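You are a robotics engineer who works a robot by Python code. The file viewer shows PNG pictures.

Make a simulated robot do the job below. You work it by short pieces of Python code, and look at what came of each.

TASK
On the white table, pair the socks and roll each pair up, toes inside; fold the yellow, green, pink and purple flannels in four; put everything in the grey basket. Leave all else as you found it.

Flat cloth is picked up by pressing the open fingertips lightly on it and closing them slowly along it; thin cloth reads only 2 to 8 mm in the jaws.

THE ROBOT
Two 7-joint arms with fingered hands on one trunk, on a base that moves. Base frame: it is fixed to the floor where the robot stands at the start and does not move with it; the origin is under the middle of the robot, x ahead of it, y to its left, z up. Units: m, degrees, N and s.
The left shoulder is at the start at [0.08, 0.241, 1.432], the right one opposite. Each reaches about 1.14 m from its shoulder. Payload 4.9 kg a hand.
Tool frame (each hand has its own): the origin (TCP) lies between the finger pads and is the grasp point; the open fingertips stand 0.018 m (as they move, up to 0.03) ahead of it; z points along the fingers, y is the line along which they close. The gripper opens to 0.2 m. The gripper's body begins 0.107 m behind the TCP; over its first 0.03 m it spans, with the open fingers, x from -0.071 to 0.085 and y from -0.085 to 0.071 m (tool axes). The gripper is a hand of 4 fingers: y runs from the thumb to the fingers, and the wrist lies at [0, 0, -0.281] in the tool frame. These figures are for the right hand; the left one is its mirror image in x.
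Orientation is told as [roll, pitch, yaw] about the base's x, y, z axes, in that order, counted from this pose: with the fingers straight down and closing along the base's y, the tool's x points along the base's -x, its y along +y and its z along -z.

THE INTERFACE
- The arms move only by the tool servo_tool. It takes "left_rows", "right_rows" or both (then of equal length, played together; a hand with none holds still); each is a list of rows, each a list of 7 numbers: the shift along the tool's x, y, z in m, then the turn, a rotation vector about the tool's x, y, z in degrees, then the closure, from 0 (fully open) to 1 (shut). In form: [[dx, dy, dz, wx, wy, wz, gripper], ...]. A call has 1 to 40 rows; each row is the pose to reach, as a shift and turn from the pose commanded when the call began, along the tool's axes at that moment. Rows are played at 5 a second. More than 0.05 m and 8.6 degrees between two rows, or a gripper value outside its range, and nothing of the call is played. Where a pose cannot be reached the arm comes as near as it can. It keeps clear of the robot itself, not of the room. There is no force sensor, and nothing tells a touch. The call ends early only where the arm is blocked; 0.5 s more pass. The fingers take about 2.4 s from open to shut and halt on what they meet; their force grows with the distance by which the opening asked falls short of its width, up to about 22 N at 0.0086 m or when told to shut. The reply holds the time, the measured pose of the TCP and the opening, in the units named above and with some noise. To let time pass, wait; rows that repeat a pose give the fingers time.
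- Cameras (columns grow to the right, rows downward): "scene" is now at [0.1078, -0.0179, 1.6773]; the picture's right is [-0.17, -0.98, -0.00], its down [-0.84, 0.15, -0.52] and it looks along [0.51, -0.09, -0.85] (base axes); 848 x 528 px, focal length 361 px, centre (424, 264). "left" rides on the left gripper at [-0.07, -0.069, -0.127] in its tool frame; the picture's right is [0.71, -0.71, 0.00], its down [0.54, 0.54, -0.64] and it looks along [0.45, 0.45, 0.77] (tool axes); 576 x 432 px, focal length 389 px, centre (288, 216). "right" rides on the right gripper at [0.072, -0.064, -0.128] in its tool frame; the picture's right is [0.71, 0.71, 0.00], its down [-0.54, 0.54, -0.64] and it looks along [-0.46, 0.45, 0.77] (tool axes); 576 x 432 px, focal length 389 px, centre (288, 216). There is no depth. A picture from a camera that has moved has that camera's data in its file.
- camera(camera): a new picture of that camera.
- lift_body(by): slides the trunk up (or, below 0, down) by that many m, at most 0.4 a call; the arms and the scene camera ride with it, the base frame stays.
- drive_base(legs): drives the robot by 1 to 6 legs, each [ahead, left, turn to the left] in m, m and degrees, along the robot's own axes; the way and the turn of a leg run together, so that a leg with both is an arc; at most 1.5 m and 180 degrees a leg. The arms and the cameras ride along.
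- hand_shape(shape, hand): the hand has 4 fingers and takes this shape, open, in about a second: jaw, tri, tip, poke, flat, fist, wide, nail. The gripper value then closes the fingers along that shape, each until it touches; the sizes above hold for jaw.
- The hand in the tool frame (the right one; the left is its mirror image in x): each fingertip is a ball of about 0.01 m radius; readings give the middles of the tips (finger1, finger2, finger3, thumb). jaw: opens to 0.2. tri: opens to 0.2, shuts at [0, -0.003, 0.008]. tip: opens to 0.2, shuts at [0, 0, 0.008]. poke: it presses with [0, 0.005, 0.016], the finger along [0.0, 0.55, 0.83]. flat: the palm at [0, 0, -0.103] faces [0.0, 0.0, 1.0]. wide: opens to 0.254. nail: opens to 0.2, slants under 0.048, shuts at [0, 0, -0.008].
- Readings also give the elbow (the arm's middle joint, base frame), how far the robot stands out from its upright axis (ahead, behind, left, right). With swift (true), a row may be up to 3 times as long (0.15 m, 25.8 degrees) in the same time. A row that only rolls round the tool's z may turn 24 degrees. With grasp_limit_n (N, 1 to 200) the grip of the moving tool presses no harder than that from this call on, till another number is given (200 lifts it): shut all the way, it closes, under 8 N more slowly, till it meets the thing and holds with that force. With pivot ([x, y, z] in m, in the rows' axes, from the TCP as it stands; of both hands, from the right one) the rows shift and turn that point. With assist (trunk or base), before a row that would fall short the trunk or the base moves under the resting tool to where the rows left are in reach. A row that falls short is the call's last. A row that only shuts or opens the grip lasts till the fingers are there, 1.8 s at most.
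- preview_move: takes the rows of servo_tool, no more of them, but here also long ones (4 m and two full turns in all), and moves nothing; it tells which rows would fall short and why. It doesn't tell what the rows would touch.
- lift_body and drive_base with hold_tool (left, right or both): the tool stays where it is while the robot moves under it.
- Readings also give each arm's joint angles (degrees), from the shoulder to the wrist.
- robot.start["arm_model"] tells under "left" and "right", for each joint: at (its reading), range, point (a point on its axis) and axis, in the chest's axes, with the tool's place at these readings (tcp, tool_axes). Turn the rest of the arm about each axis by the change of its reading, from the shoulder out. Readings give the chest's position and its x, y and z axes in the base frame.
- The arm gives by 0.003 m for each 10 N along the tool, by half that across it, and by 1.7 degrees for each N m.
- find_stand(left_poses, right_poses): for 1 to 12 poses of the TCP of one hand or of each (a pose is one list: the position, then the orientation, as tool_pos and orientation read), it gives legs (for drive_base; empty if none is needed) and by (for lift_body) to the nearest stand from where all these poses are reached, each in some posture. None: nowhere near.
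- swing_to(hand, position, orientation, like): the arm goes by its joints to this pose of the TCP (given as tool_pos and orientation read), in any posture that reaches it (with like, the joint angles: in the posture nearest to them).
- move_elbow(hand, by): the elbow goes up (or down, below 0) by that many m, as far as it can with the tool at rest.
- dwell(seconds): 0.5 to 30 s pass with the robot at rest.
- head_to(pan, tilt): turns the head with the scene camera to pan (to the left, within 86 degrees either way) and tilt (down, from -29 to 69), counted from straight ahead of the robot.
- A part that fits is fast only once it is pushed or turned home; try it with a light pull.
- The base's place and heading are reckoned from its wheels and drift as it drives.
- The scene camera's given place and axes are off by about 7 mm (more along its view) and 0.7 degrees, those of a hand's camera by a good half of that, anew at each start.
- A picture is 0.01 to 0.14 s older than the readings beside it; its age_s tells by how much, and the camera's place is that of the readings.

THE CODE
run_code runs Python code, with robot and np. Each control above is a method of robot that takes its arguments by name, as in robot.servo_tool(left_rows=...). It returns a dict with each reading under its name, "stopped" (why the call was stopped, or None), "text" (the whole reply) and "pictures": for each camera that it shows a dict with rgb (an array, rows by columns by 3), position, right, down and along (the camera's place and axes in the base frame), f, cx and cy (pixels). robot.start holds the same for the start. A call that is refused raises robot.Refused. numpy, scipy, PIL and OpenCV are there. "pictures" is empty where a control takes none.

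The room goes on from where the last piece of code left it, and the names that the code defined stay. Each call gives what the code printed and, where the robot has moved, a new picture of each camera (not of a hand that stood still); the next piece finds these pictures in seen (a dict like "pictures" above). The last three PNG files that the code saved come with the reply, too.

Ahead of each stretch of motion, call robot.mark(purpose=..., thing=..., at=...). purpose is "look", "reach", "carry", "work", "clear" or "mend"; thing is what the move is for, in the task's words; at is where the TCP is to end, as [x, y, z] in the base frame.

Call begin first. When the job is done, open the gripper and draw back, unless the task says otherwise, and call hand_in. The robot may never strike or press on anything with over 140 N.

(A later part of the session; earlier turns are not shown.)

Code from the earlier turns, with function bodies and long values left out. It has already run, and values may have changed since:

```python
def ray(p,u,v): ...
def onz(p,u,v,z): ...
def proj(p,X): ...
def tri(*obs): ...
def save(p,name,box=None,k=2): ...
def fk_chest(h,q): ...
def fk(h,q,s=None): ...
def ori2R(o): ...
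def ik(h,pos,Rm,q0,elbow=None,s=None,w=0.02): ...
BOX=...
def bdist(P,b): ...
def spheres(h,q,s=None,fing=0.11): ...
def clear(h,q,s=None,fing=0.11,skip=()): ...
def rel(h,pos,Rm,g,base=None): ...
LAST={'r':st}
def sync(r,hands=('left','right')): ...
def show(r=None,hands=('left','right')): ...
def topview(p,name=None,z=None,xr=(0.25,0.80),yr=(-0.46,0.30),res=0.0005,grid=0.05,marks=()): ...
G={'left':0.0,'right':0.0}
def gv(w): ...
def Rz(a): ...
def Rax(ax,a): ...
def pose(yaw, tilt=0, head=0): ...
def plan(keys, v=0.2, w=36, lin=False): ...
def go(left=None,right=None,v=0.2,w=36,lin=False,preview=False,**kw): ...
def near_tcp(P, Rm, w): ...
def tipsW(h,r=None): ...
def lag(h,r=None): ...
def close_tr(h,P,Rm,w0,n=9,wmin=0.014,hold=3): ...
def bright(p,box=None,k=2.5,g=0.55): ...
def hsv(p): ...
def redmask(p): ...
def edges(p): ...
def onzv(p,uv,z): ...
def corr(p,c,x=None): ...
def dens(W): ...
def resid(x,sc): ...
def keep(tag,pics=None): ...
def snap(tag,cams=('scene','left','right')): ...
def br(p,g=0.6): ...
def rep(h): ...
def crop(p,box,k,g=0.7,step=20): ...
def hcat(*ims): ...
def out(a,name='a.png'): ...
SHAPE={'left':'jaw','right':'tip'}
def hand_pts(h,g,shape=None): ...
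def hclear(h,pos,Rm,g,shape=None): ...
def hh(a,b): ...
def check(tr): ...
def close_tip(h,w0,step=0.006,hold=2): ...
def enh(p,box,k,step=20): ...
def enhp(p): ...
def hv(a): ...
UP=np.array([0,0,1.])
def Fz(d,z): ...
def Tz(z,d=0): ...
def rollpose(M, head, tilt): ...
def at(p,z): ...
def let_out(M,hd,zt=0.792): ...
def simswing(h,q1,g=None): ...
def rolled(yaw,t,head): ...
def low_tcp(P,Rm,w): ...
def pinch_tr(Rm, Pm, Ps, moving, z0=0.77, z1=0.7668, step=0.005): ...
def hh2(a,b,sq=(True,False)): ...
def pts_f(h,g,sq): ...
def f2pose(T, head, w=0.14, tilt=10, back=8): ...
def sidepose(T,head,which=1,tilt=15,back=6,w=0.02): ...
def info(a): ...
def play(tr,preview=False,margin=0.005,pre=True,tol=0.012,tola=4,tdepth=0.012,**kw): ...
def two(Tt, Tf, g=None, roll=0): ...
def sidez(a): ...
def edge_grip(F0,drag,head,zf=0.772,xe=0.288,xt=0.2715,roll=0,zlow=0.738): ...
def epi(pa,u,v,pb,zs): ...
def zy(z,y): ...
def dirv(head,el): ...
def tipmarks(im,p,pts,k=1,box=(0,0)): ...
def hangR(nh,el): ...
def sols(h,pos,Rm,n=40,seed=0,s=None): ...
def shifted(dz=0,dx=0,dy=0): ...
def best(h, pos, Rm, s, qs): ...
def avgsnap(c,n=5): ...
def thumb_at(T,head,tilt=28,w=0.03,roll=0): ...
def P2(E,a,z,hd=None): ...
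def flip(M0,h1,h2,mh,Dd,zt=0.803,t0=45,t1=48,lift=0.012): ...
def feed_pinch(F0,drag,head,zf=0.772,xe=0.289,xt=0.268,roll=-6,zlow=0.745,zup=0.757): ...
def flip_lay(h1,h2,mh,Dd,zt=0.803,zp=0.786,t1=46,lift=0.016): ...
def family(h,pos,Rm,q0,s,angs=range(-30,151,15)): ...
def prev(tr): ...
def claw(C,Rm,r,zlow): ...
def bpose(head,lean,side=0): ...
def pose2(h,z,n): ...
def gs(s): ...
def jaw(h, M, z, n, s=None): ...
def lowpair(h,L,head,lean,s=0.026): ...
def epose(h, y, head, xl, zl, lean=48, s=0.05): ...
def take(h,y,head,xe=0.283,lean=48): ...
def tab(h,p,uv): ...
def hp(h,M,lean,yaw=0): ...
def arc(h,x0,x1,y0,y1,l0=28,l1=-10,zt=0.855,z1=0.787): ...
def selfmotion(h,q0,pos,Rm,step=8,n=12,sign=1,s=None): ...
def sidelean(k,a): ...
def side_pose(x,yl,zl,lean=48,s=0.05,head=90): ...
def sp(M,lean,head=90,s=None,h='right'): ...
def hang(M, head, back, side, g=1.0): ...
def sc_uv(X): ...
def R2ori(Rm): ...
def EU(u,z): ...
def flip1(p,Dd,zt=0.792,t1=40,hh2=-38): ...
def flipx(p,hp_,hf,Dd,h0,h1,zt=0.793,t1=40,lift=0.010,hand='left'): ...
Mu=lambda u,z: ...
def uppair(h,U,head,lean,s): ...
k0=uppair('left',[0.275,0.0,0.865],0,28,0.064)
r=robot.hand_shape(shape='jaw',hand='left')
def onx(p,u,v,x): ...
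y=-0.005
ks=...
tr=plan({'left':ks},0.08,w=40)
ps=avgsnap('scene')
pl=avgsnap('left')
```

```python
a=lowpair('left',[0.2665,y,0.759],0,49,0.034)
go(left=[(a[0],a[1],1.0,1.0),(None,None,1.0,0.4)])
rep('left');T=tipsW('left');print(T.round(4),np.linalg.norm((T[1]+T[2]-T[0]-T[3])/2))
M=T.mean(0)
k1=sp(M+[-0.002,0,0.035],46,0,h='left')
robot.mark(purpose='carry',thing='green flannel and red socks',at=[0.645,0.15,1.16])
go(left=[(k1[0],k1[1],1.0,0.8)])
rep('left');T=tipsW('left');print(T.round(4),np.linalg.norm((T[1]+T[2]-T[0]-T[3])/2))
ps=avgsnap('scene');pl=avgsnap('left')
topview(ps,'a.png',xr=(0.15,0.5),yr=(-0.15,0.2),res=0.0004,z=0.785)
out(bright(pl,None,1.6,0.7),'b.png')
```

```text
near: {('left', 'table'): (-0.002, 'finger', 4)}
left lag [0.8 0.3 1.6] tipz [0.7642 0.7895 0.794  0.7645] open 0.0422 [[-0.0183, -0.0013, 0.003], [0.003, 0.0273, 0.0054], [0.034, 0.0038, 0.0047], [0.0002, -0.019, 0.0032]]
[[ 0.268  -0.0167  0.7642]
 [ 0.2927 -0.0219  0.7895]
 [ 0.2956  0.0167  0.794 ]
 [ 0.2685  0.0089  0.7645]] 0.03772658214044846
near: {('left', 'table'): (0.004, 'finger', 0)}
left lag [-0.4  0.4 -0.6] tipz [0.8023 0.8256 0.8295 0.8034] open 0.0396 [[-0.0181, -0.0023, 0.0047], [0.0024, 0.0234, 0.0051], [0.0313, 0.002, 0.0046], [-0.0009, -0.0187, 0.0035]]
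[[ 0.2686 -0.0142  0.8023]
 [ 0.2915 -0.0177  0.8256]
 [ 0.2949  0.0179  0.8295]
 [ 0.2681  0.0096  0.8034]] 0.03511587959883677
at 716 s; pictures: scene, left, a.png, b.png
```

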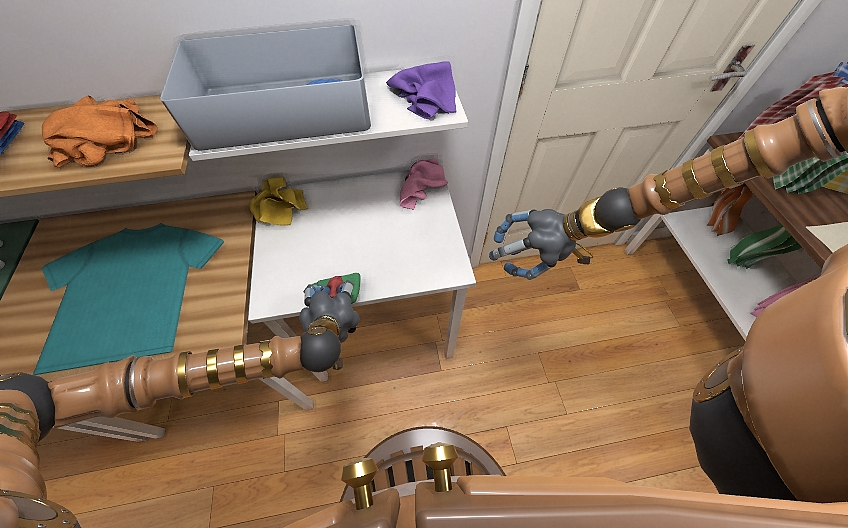

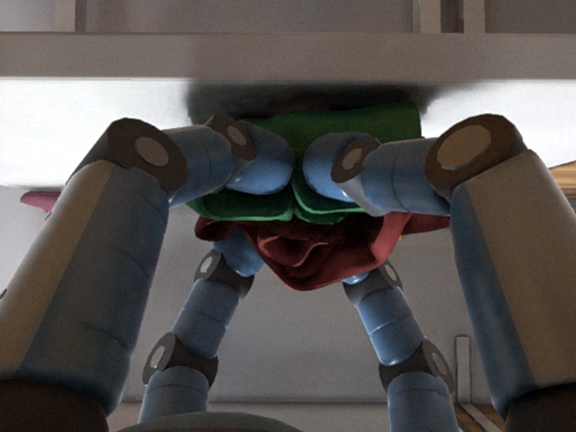

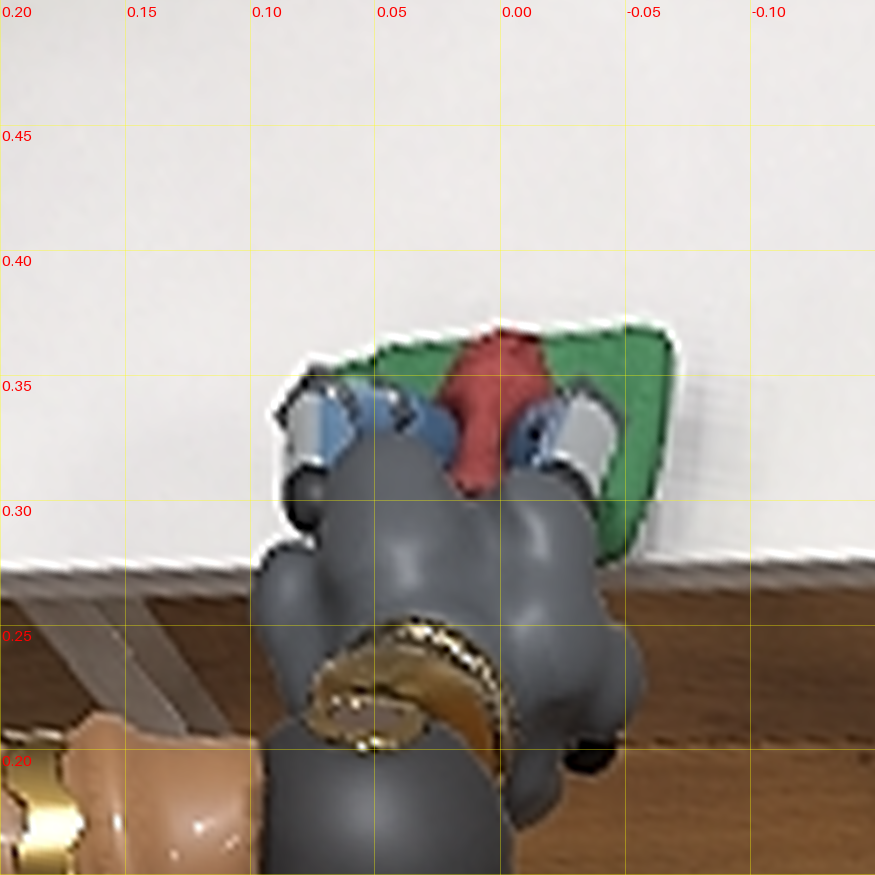

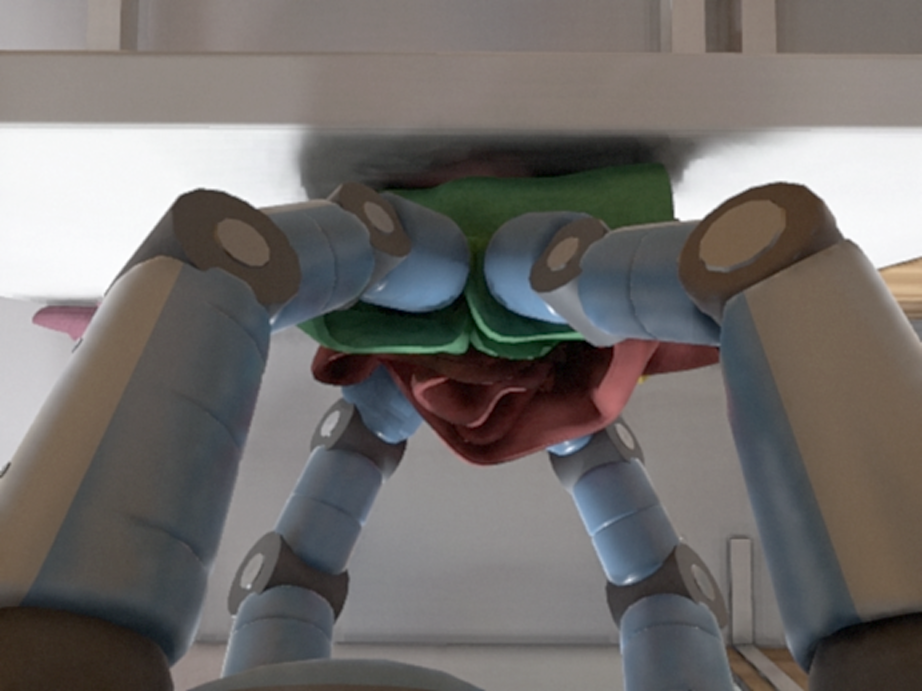

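```python
def bp(h,M,lean,side=0,s=None,yaw=0):
    Rm=Rax([0,-1,0],lean)@Rax([-1,0,0],side)@Rax(UP,yaw)@pose2(h,[0,0,-1],[1,0,0])
    return (np.array(M,float)-0.005*Rm[:,2],Rm,gs(s) if s else 1.0)
print(BOX)
yb=0.147
up=[bp('left',[0.30,0.02,0.92],40),bp('left',[0.36,0.08,1.18],36),bp('left',[0.46,0.13,1.385],36),bp('left',[0.62,yb,1.39],32,-3),bp('left',[0.685,yb,1.33],28,-5)]
dn=[bp('left',[0.705,yb,1.25],22,-6),bp('left',[0.675,yb,1.195],12,-7),bp('left',[0.648,yb,1.163],6,-7)]
tr=plan({'left':up+dn},0.2);print(prev(tr),check(tr),len(tr['left']))
for k in dn+[bp('left',[0.648,yb,1.163],6,-7,s=0.055)]: print(hclear('left',*k))
```

```text
{'shelf': ([0.528, -0.4, 1.105], [0.78, 0.245, 1.125]), 'wshelf': ([0.475, 0.247, 1.08], [0.78, 1.3, 1.13]), 'wall': ([0.768, -2, 0], [1.0, 2, 3]), 'table': ([0.283, -0.396, 0.73], [0.78, 0.243, 0.7627]), 'wtable': ([0.17, 0.25, 0.7], [0.78, 1.1, 0.765]), 'bF': ([0.535, -0.168, 1.12], [0.545, 0.232, 1.25]), 'bB': ([0.752, -0.168, 1.12], [0.762, 0.232, 1.25]), 'bR': ([0.535, -0.168, 1.12], [0.762, -0.158, 1.25]), 'bL': ([0.535, 0.222, 1.12], [0.762, 0.232, 1.25])}
['every row is in reach'] {('left', 'shelf'): (0.023, 'finger', 30), ('left', 'bF'): (0.023, 'cam', 30)} 31
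{'shelf': (0.109, 'finger'), 'wshelf': (0.138, 'finger'), 'wall': (0.03, 'finger'), 'table': (0.471, 'finger'), 'wtable': (0.48, 'finger'), 'bF': (0.074, 'cam'), 'bB': (0.026, 'finger'), 'bR': (0.248, 'finger'), 'bL': (0.04, 'finger')}
{'shelf': (0.055, 'finger'), 'wshelf': (0.1, 'finger'), 'wall': (0.05, 'finger'), 'table': (0.417, 'finger'), 'wtable': (0.427, 'finger'), 'bF': (0.042, 'cam'), 'bB': (0.034, 'finger'), 'bR': (0.234, 'palm'), 'bL': (0.028, 'finger')}
{'shelf': (0.023, 'finger'), 'wshelf': (0.082, 'finger'), 'wall': (0.07, 'palm'), 'table': (0.386, 'finger'), 'wtable': (0.397, 'finger'), 'bF': (0.023, 'cam'), 'bB': (0.056, 'finger'), 'bR': (0.228, 'palm'), 'bL': (0.028, 'finger')}
{'shelf': (0.019, 'finger'), 'wshelf': (0.068, 'finger'), 'wall': (0.062, 'finger'), 'table': (0.381, 'finger'), 'wtable': (0.393, 'finger'), 'bF': (0.023, 'cam'), 'bB': (0.046, 'finger'), 'bR': (0.228, 'palm'), 'bL': (0.018, 'finger')}
at 716 s; pictures: scene
```

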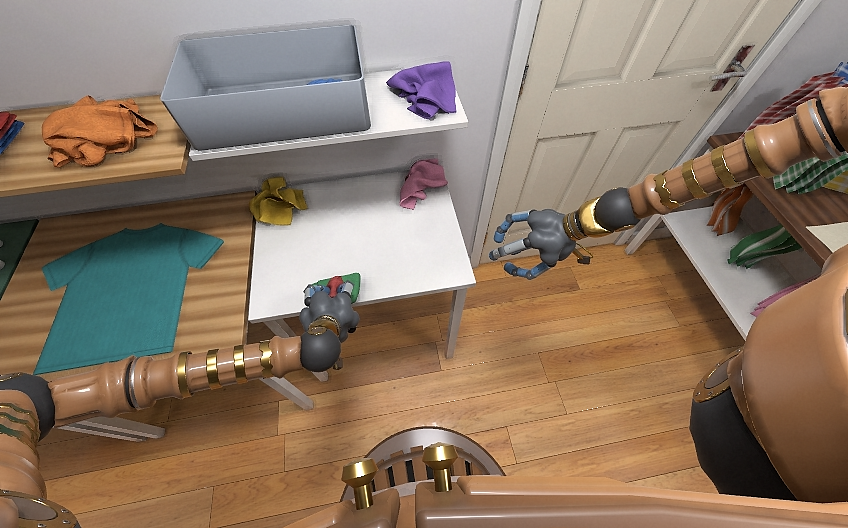

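```python
up[2]=bp('left',[0.44,0.125,1.385],36)
go(left=up[:3],v=0.2)
rep('left')
ps=avgsnap('scene');pl=avgsnap('left')
out(bright(ps,(0,0,480,300),2.2,0.8),'a.png')
out(bright(pl,None,1.6,0.7),'b.png')
```

```text
left lag [ 0.2  1.8 -0.9] tipz [1.3768 1.3947 1.3982 1.3756] open 0.0366 [[-0.0181, -0.0024, 0.0034], [0.0024, 0.0234, 0.0051], [0.0313, 0.002, 0.0046], [0.0, -0.0196, 0.0054]]
at 721 s; pictures: scene, left, a.png, b.png
```

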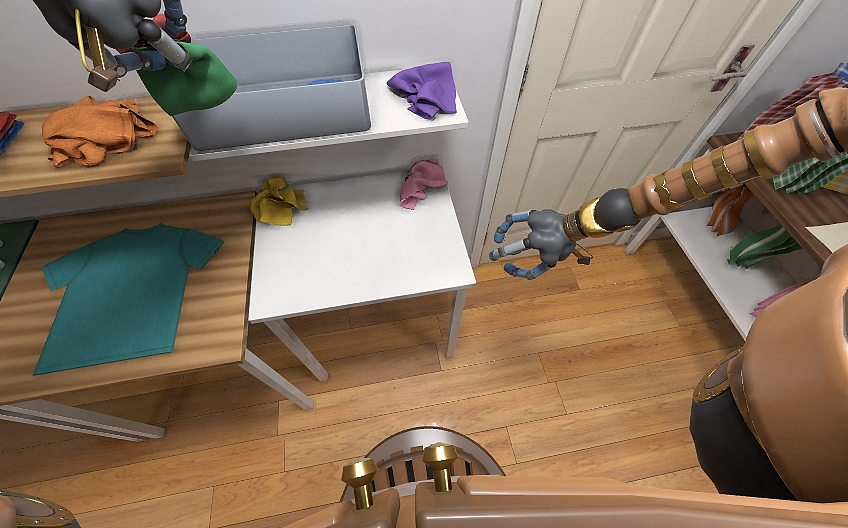

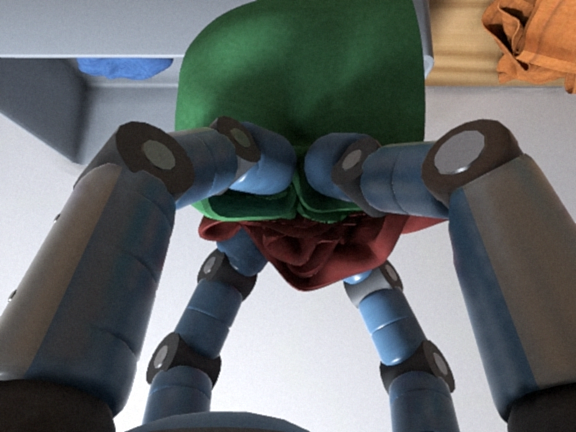

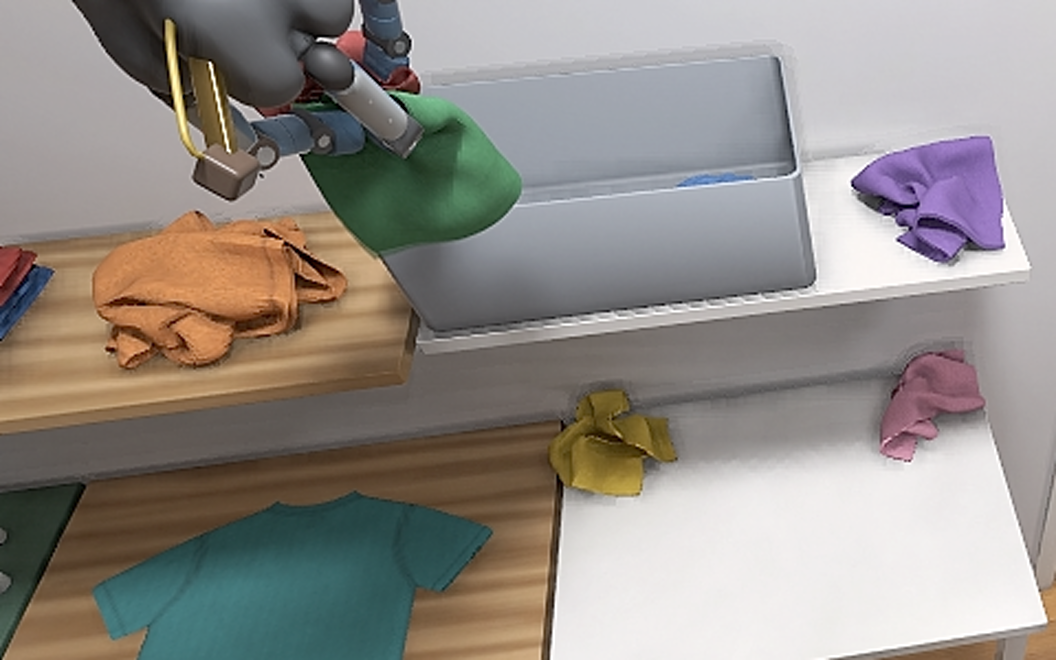

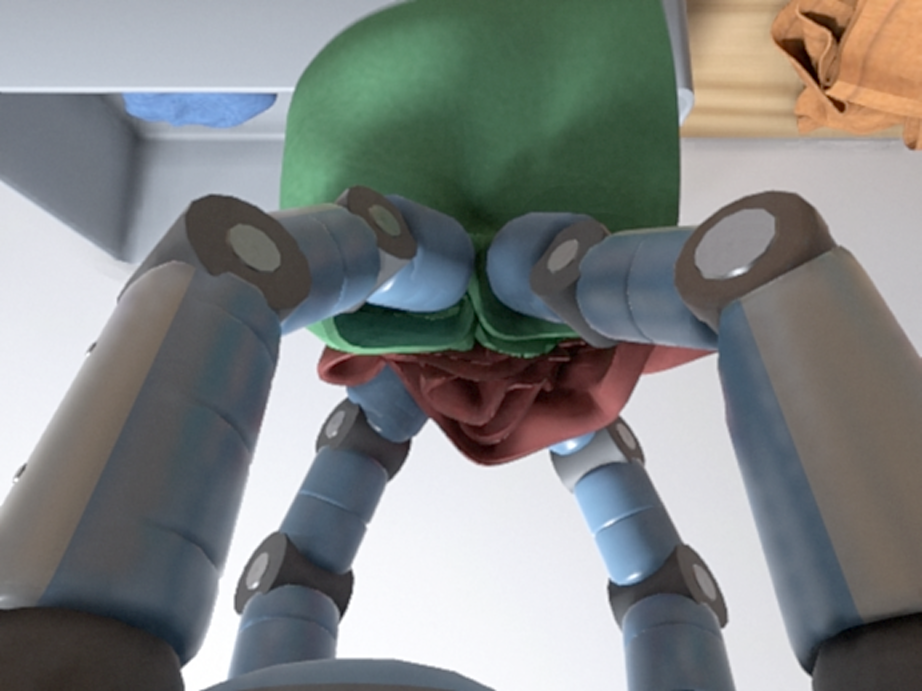

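```python
def ony(p,u,v,y):
    o,d=ray(p,u,v);return o+d*(y-o[1])/d[1]
M=tipsW('left').mean(0);print(M)
print(ony(ps,172,115,0.19)-M,ony(ps,172,115,0.18)-M)
for uvs,uvl in[((237,85),(180,80)),((234,95),(186,50)),((215,108),(230,12))]:
    X,e=tri((ps,*uvs),(pl,*uvl));print((X-M).round(3),e)
```

```text
[0.4427 0.1289 1.3863]
[ 0.0222  0.0611 -0.1238] [ 0.0042  0.0511 -0.1122]
[ 0.037 -0.067 -0.085] [0.0036, 0.0036]
[ 0.022 -0.06  -0.094] [0.0036, 0.0036]
[-0.007 -0.032 -0.095] [0.0049, 0.0049]
at 721 s; pictures: none, as the robot has not moved
```

```python
ks=[bp('left',[0.56,0.143,1.398],36,-2),bp('left',[0.675,yb,1.36],33,-4),bp('left',[0.715,yb,1.265],28,-5),bp('left',[0.690,yb,1.232],22,-6)]
tr=plan({'left':ks},0.13);print(prev(tr),check(tr));play(tr)
rep('left')
ps=avgsnap('scene');pl=avgsnap('left')
out(bright(ps,(0,0,480,300),2.2,0.8),'a.png')
out(bright(pl,None,1.6,0.7),'b.png')
```

```text
['every row is in reach'] {('left', 'bB'): (0.023, 'finger', 13)}
near: {('left', 'bB'): (0.023, 'finger', 13)}
left lag [ 0.3  1.1 -1.4] tipz [1.2251 1.2356 1.241  1.227 ] open 0.036 [[-0.0164, -0.0031, 0.0043], [0.0023, 0.0221, 0.0052], [0.0304, 0.0021, 0.0052], [0.0003, -0.0207, 0.0045]]
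at 726 s; pictures: scene, left, a.png, b.png
```

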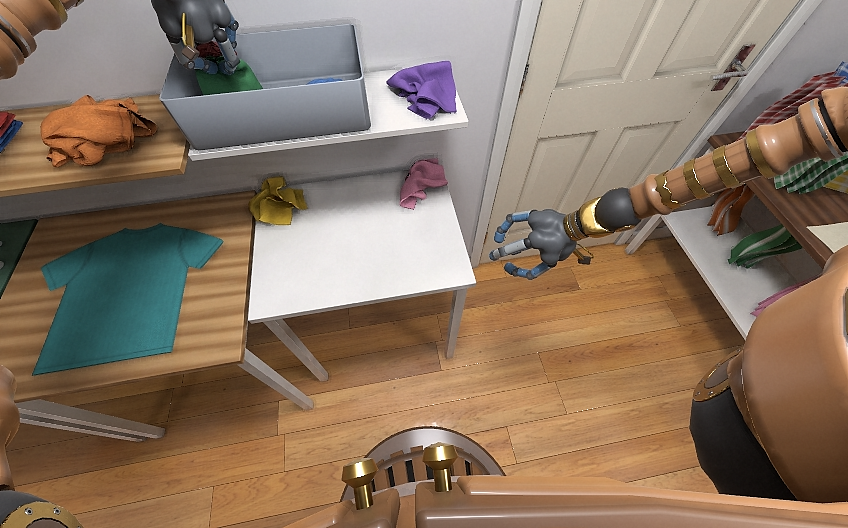

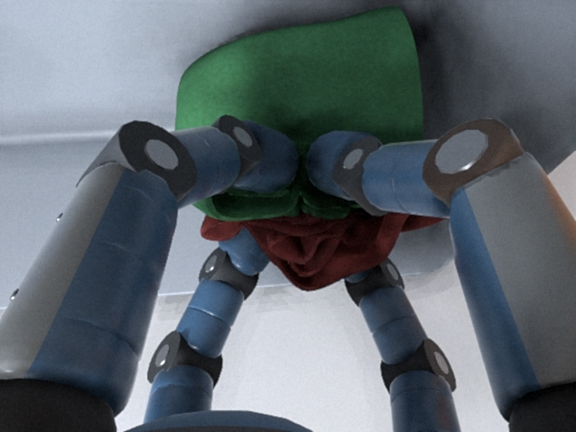

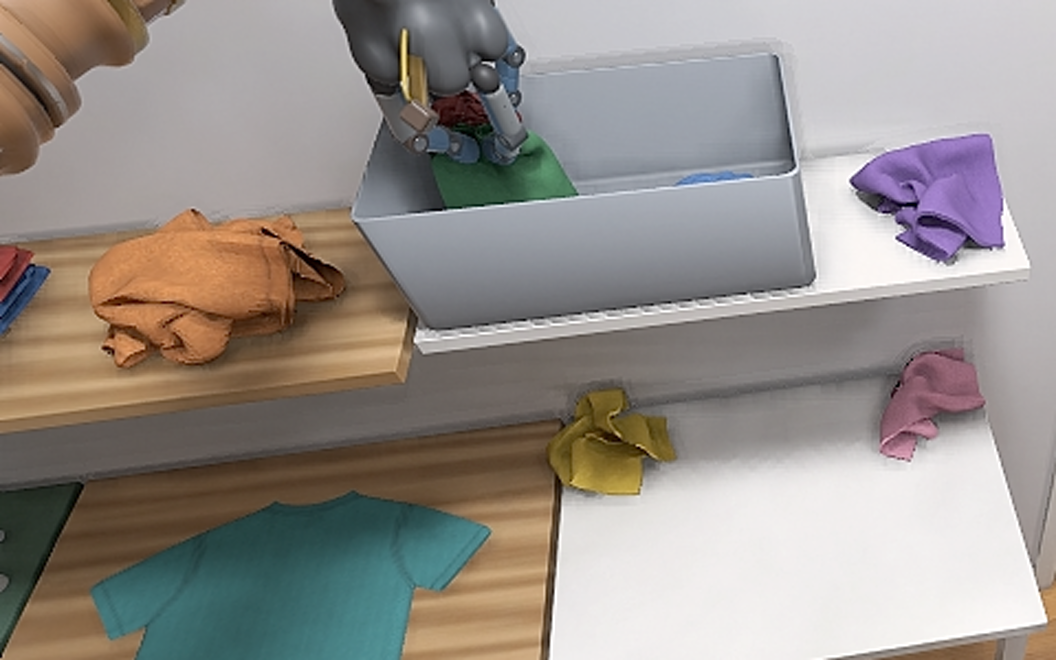

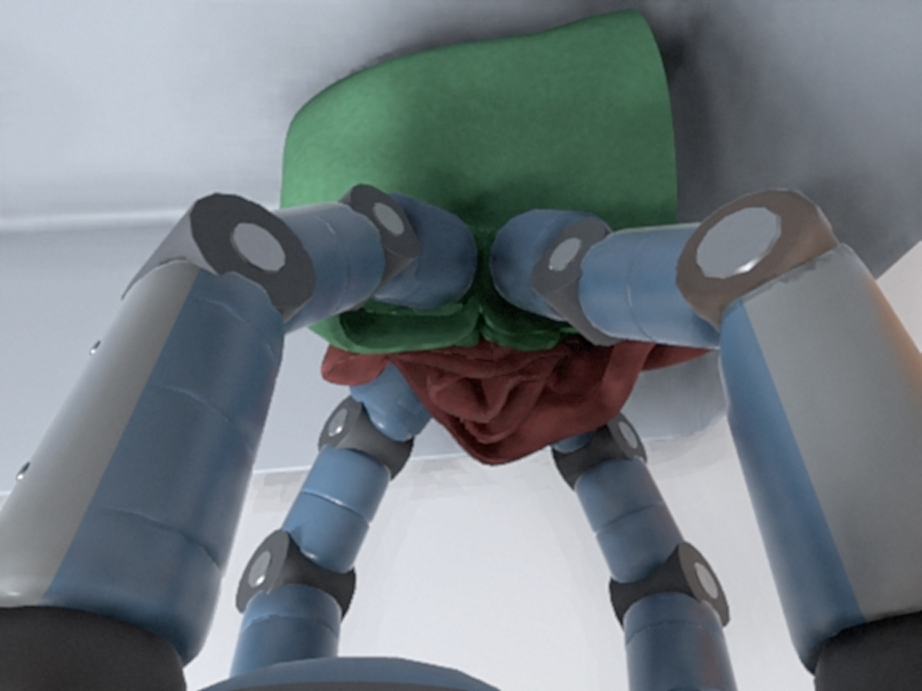

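```python
print(LAST['r']['time'] if 'time' in LAST['r'] else '',tipsW('left').mean(0))
for uv in[(400,8),(300,25),(240,40),(185,72)]:
    print(uv,[(z,onz(pl,*uv,z).round(3)[:2].tolist()) for z in(1.128,1.14,1.15)])
print('floor/back wall line',onz(pl,60,138,1.127),onz(pl,150,134,1.127))
out(crop(pl,(140,0,480,220),3,0.5))
```

```text
725.1 [0.6929 0.1509 1.2322]
(400, 8) [(1.128, [0.679, 0.214]), (1.14, [0.671, 0.209]), (1.15, [0.664, 0.205])]
(300, 25) [(1.128, [0.688, 0.161]), (1.14, [0.679, 0.159]), (1.15, [0.672, 0.157])]
(240, 40) [(1.128, [0.696, 0.128]), (1.14, [0.686, 0.128]), (1.15, [0.679, 0.128])]
(185, 72) [(1.128, [0.717, 0.094]), (1.14, [0.706, 0.096]), (1.15, [0.697, 0.098])]
floor/back wall line [ 0.7711 -0.0036  1.127 ] [0.7716 0.0582 1.127 ]
at 726 s; pictures: a.png
```

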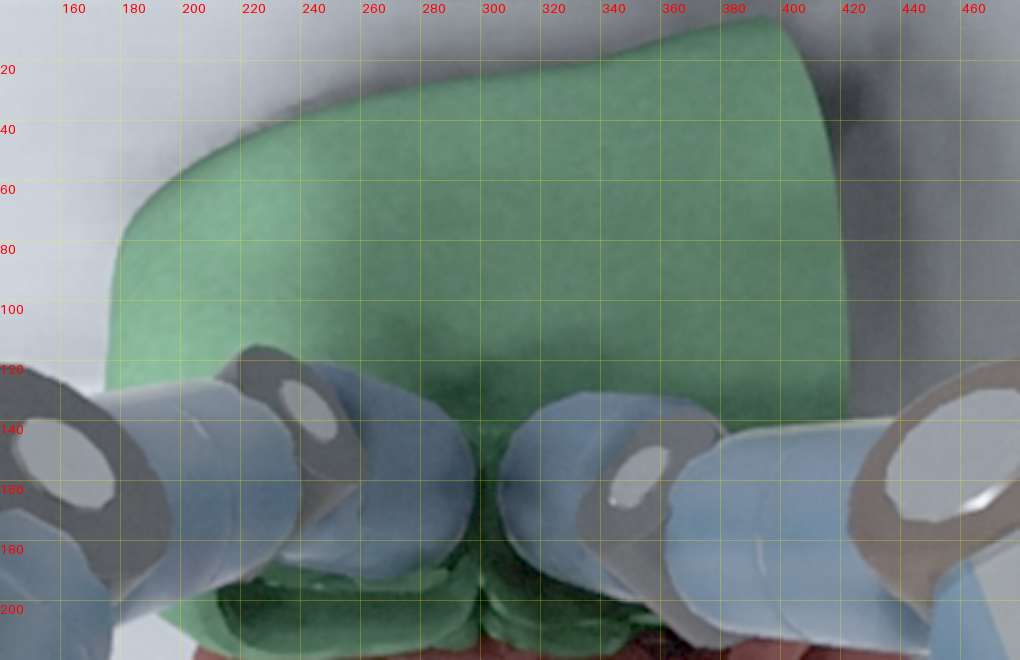

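```python
ks=[bp('left',[0.662,yb,1.200],13,-7),bp('left',[0.644,yb,1.166],6,-7)]
tr=plan({'left':ks},0.07);print(prev(tr),check(tr));play(tr)
rep('left')
ps=avgsnap('scene');pl=avgsnap('left')
out(bright(ps,(0,0,480,300),2.2,0.8),'a.png')
out(bright(pl,None,1.6,0.6),'b.png')
```

```text
['every row is in reach'] {}
left lag [ 1.2 -0.3  1.4] tipz [1.1658 1.1689 1.1721 1.1665] open 0.0356 [[-0.0172, -0.0041, 0.0038], [0.0035, 0.0212, 0.0038], [0.0303, 0.0006, 0.0053], [0.0002, -0.0196, 0.0062]]
at 727 s; pictures: scene, left, a.png, b.png
```

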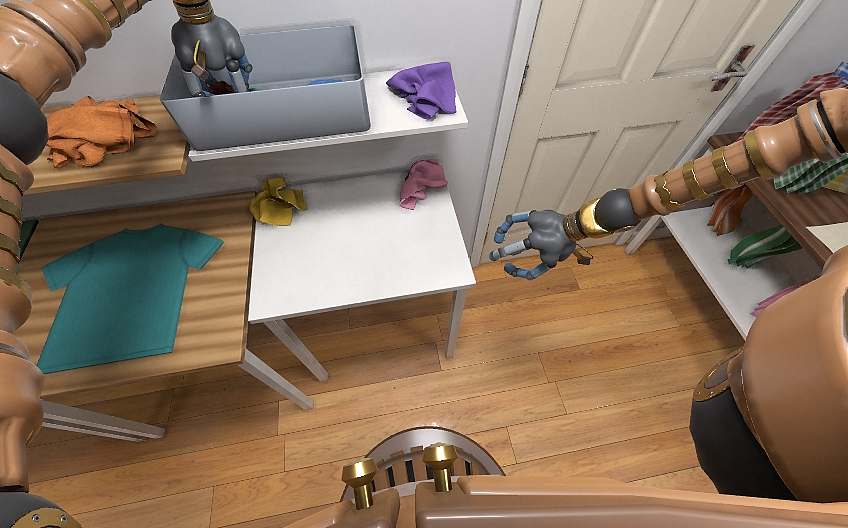

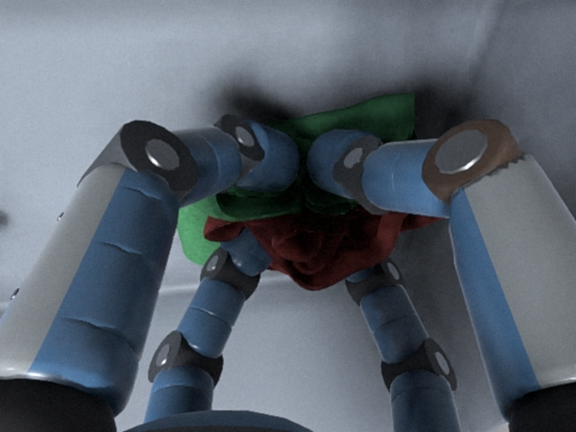

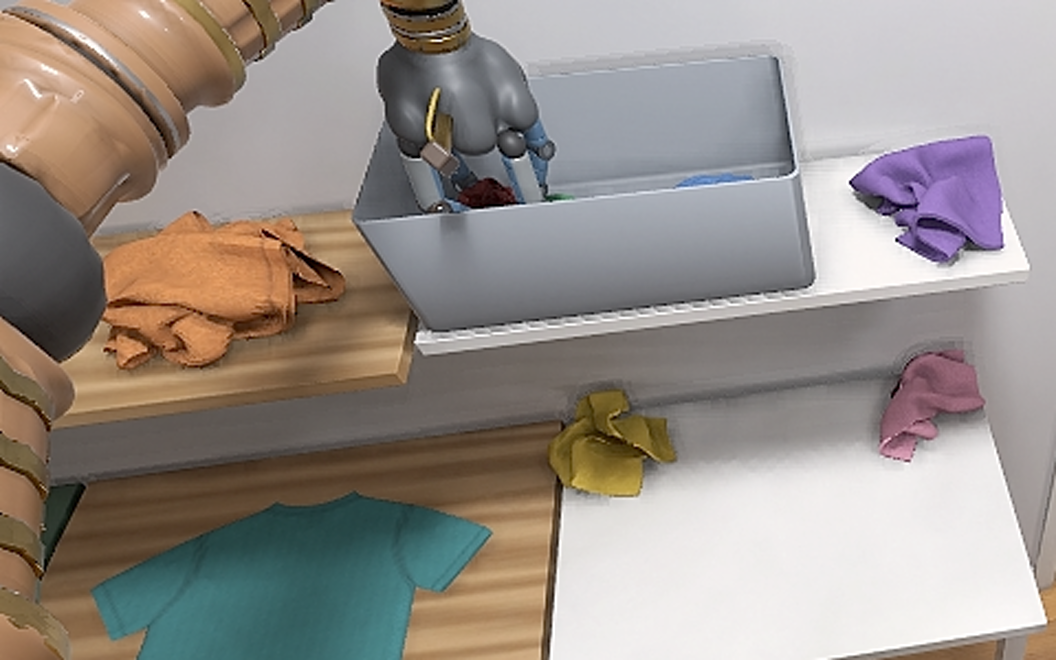

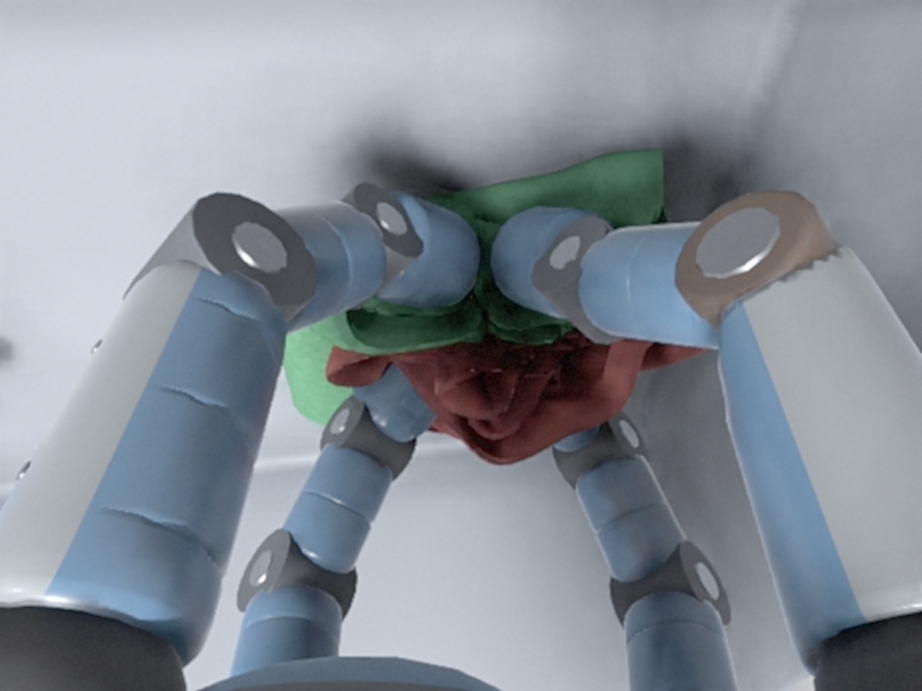

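```python
for M,l,s in[([0.625,yb,1.163],3,None),([0.612,yb,1.162],0,None),([0.612,yb,1.165],0,0.05),([0.61,yb,1.185],0,0.06),([0.60,yb,1.20],0,0.06),([0.60,yb,1.215],3,0.06)]:
    c=hclear('left',*bp('left',M,l,-7,s=s));print(M,l,s,c['bF'],c['bL'])
print(onz(pl,192,262,1.14).round(3),onz(pl,413,95,1.135).round(3))
print(prev(plan({'left':[bp('left',[0.612,yb,1.162],0,-7),bp('left',[0.60,yb,1.215],3,-7)]},0.07)))
```

```text
[0.625, 0.147, 1.163] 3 None (0.021, 'finger') (0.028, 'finger')
[0.612, 0.147, 1.162] 0 None (0.013, 'finger') (0.028, 'finger')
[0.612, 0.147, 1.165] 0 0.05 (0.005, 'finger') (0.02, 'finger')
[0.61, 0.147, 1.185] 0 0.06 (0.001, 'finger') (0.018, 'finger')
[0.6, 0.147, 1.2] 0 0.06 (-0.009, 'finger') (0.018, 'finger')
[0.6, 0.147, 1.215] 3 0.06 (-0.008, 'finger') (0.021, 'finger')
[0.724 0.09  1.14 ] [0.622 0.205 1.135]
['every row is in reach']
at 727 s; pictures: scene
```

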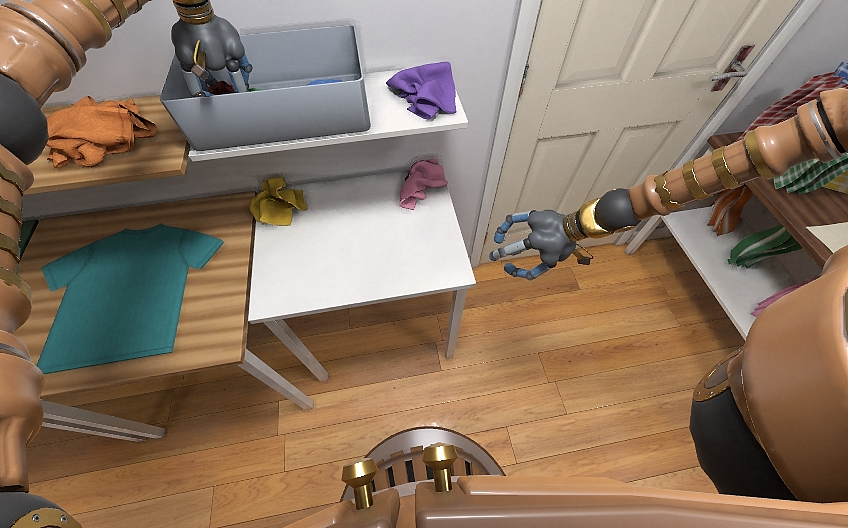

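```python
ks=[(*bp('left',[0.616,yb,1.164],0,-7),0.7),(*bp('left',[0.620,yb,1.170],0,-7,s=0.05),0.7),(*bp('left',[0.622,yb,1.205],0,-7,s=0.056),0.7)]
tr=plan({'left':ks},0.07);print(prev(tr),check(tr));play(tr)
robot.mark(purpose='clear',thing='green flannel and red socks',at=[0.62,0.12,1.33])
rep('left')
ps=avgsnap('scene');pl=avgsnap('left')
out(bright(pl,None,1.6,0.6),'b.png')
```

```text
['every row is in reach'] {('left', 'bF'): (0.013, 'finger', 7), ('left', 'bL'): (0.019, 'finger', 8)}
near: {('left', 'bF'): (0.013, 'finger', 7), ('left', 'bL'): (0.019, 'finger', 8)}
left lag [ 0.3  1.1 -0.6] tipz [1.1971 1.1976 1.2047 1.2045] open 0.0578 [[-0.04, 0.0003, 0.009], [0.0, 0.0392, 0.0084], [0.0388, 0.0004, 0.008], [0.0004, -0.0392, 0.0085]]
at 731 s; pictures: scene, left, b.png
```

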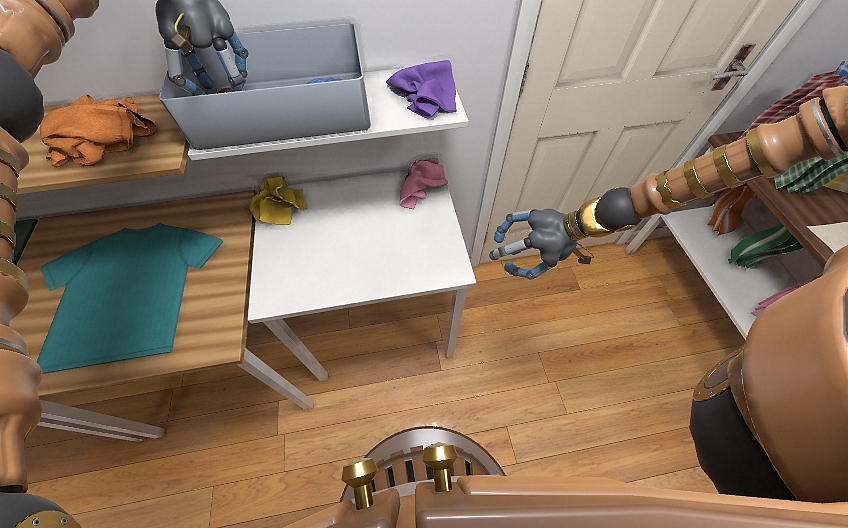

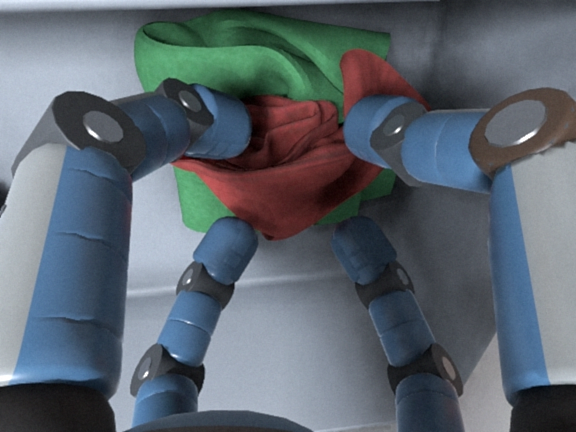

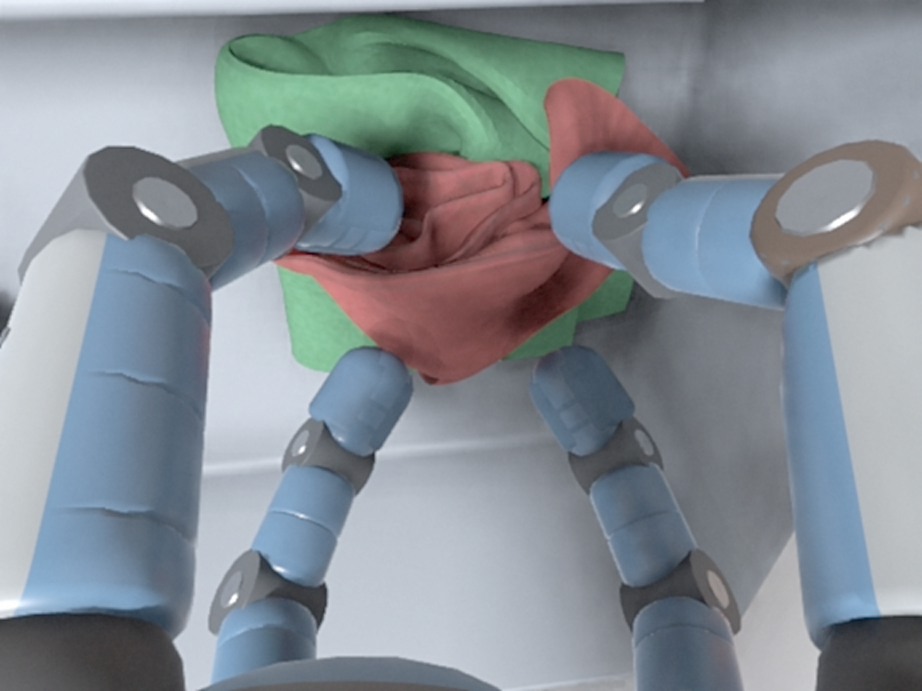

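```python
ks=[bp('left',[0.630,0.135,1.245],3,-3,s=0.056),bp('left',[0.645,0.045,1.265],8,6,s=0.06)]
robot.mark(purpose='reach',thing='blue socks',at=[0.645,0.03,1.15])
tr=plan({'left':ks},0.12);print(prev(tr),check(tr));play(tr)
rep('left')
ps=avgsnap('scene');pl=avgsnap('left')
out(bright(pl,None,1.6,0.6),'b.png')
topview(pl,'a.png',z=1.15,xr=(0.52,0.78),yr=(-0.18,0.24),res=0.0004)
```

```text
['every row is in reach'] {('left', 'bF'): (0.023, 'finger', 0)}
near: {('left', 'bF'): (0.023, 'finger', 0)}
left lag [-0.1  1.2 -0.6] tipz [1.2599 1.2681 1.2632 1.2547] open 0.0627 [[-0.0413, 0.0001, 0.0086], [-0.0002, 0.0431, 0.0087], [0.042, 0.0001, 0.0072], [0.0003, -0.0424, 0.0075]]
at 733 s; pictures: scene, left, b.png, a.png
```

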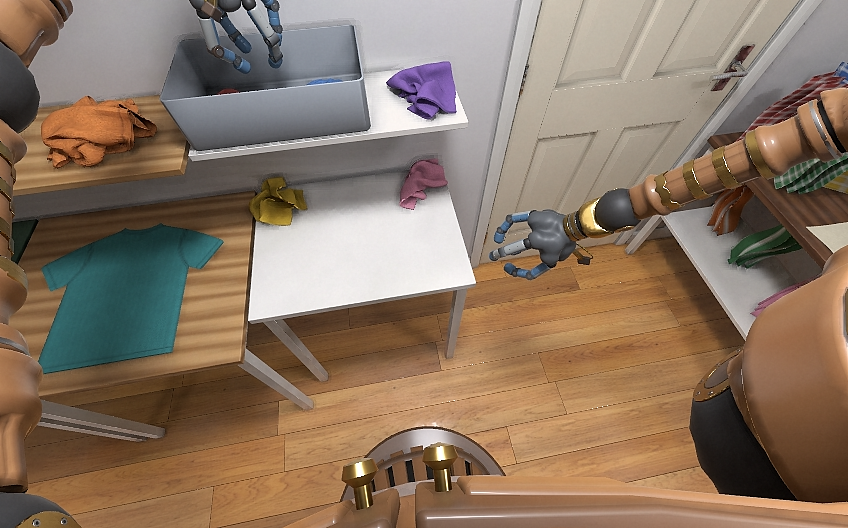

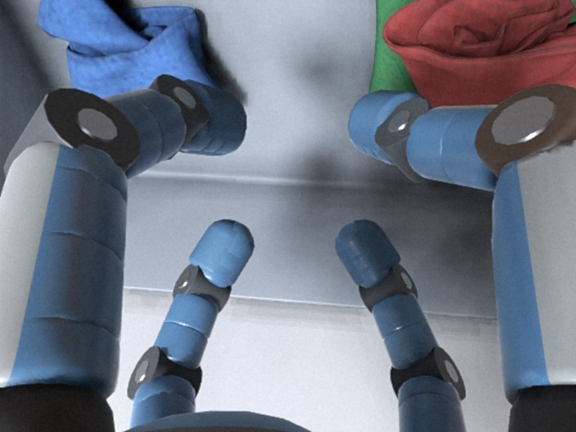

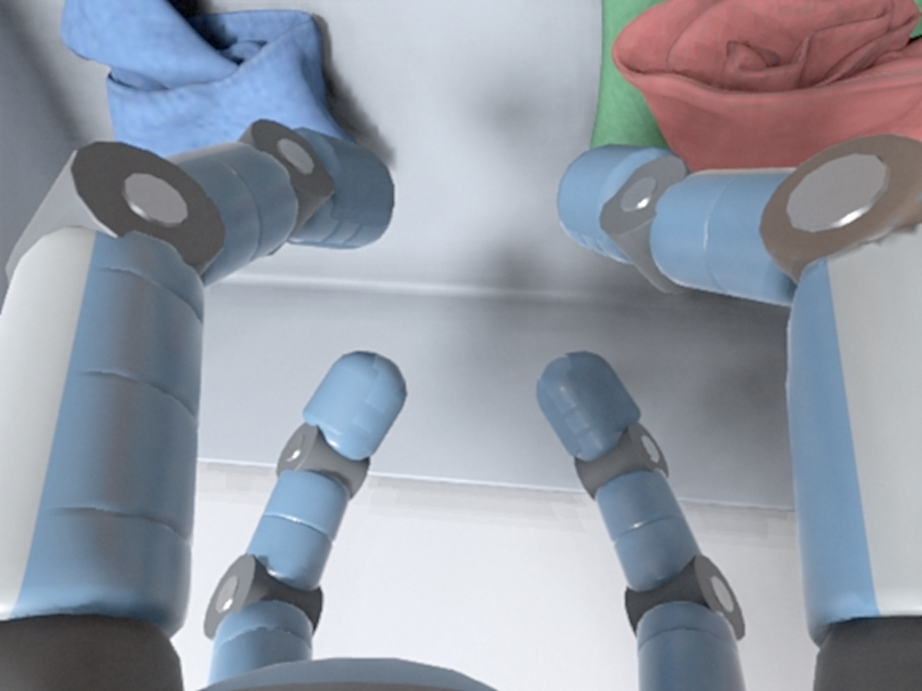

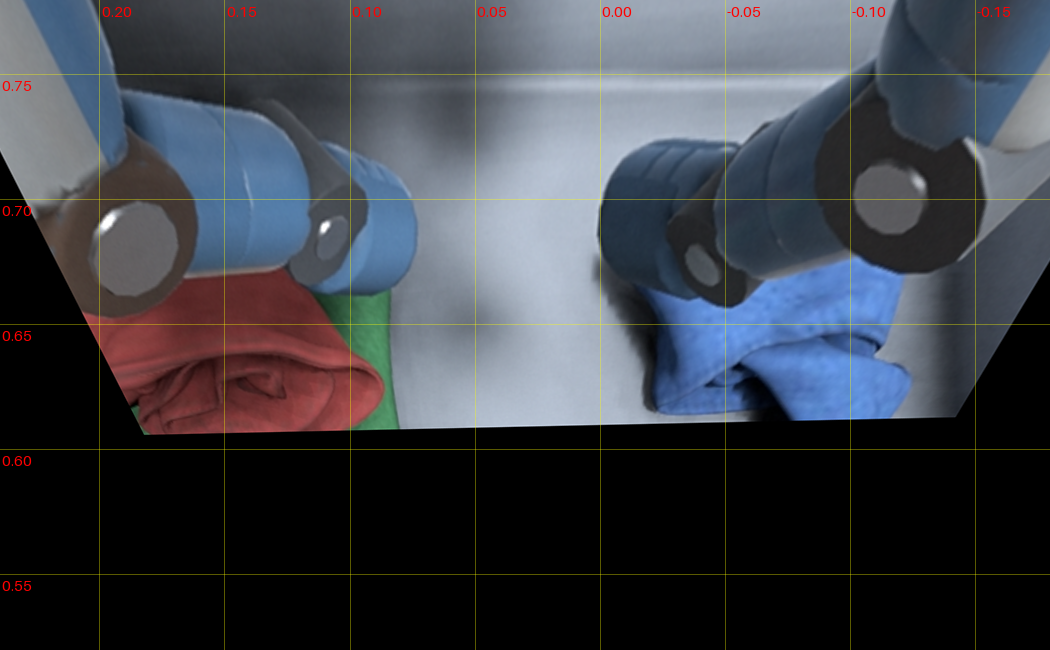

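```python
ks=[bp('left',[0.660,0.043,1.19],5,0,s=0.056),bp('left',[0.660,0.040,1.149],4,-3,s=0.056),(*bp('left',[0.660,-0.026,1.148],4,0,s=0.056),1.4),(*bp('left',[0.655,-0.010,1.19],4,3,s=0.056),0.6),bp('left',[0.63,-0.03,1.30],4,8,s=0.06)]
robot.mark(purpose='work',thing='blue socks',at=[0.66,-0.026,1.148])
tr=plan({'left':ks},0.1);print(prev(tr),check(tr));play(tr)
rep('left')
ps=avgsnap('scene');pl=avgsnap('left')
out(bright(pl,None,1.6,0.6),'b.png')
topview(pl,'a.png',z=1.15,xr=(0.52,0.78),yr=(-0.18,0.24),res=0.0004)
```

```text
['every row is in reach'] {('left', 'shelf'): (0.007, 'finger', 8), ('left', 'bF'): (0.014, 'cam', 6)}
near: {('left', 'shelf'): (0.007, 'finger', 8), ('left', 'bF'): (0.014, 'cam', 6)}
left lag [-0.5  1.1  0.4] tipz [1.2989 1.3028 1.2961 1.2917] open 0.062 [[-0.0413, 0.0001, 0.0086], [0.0007, 0.0414, 0.0086], [0.042, 0.0001, 0.0072], [0.0003, -0.0424, 0.0075]]
at 738 s; pictures: scene, left, b.png, a.png
```

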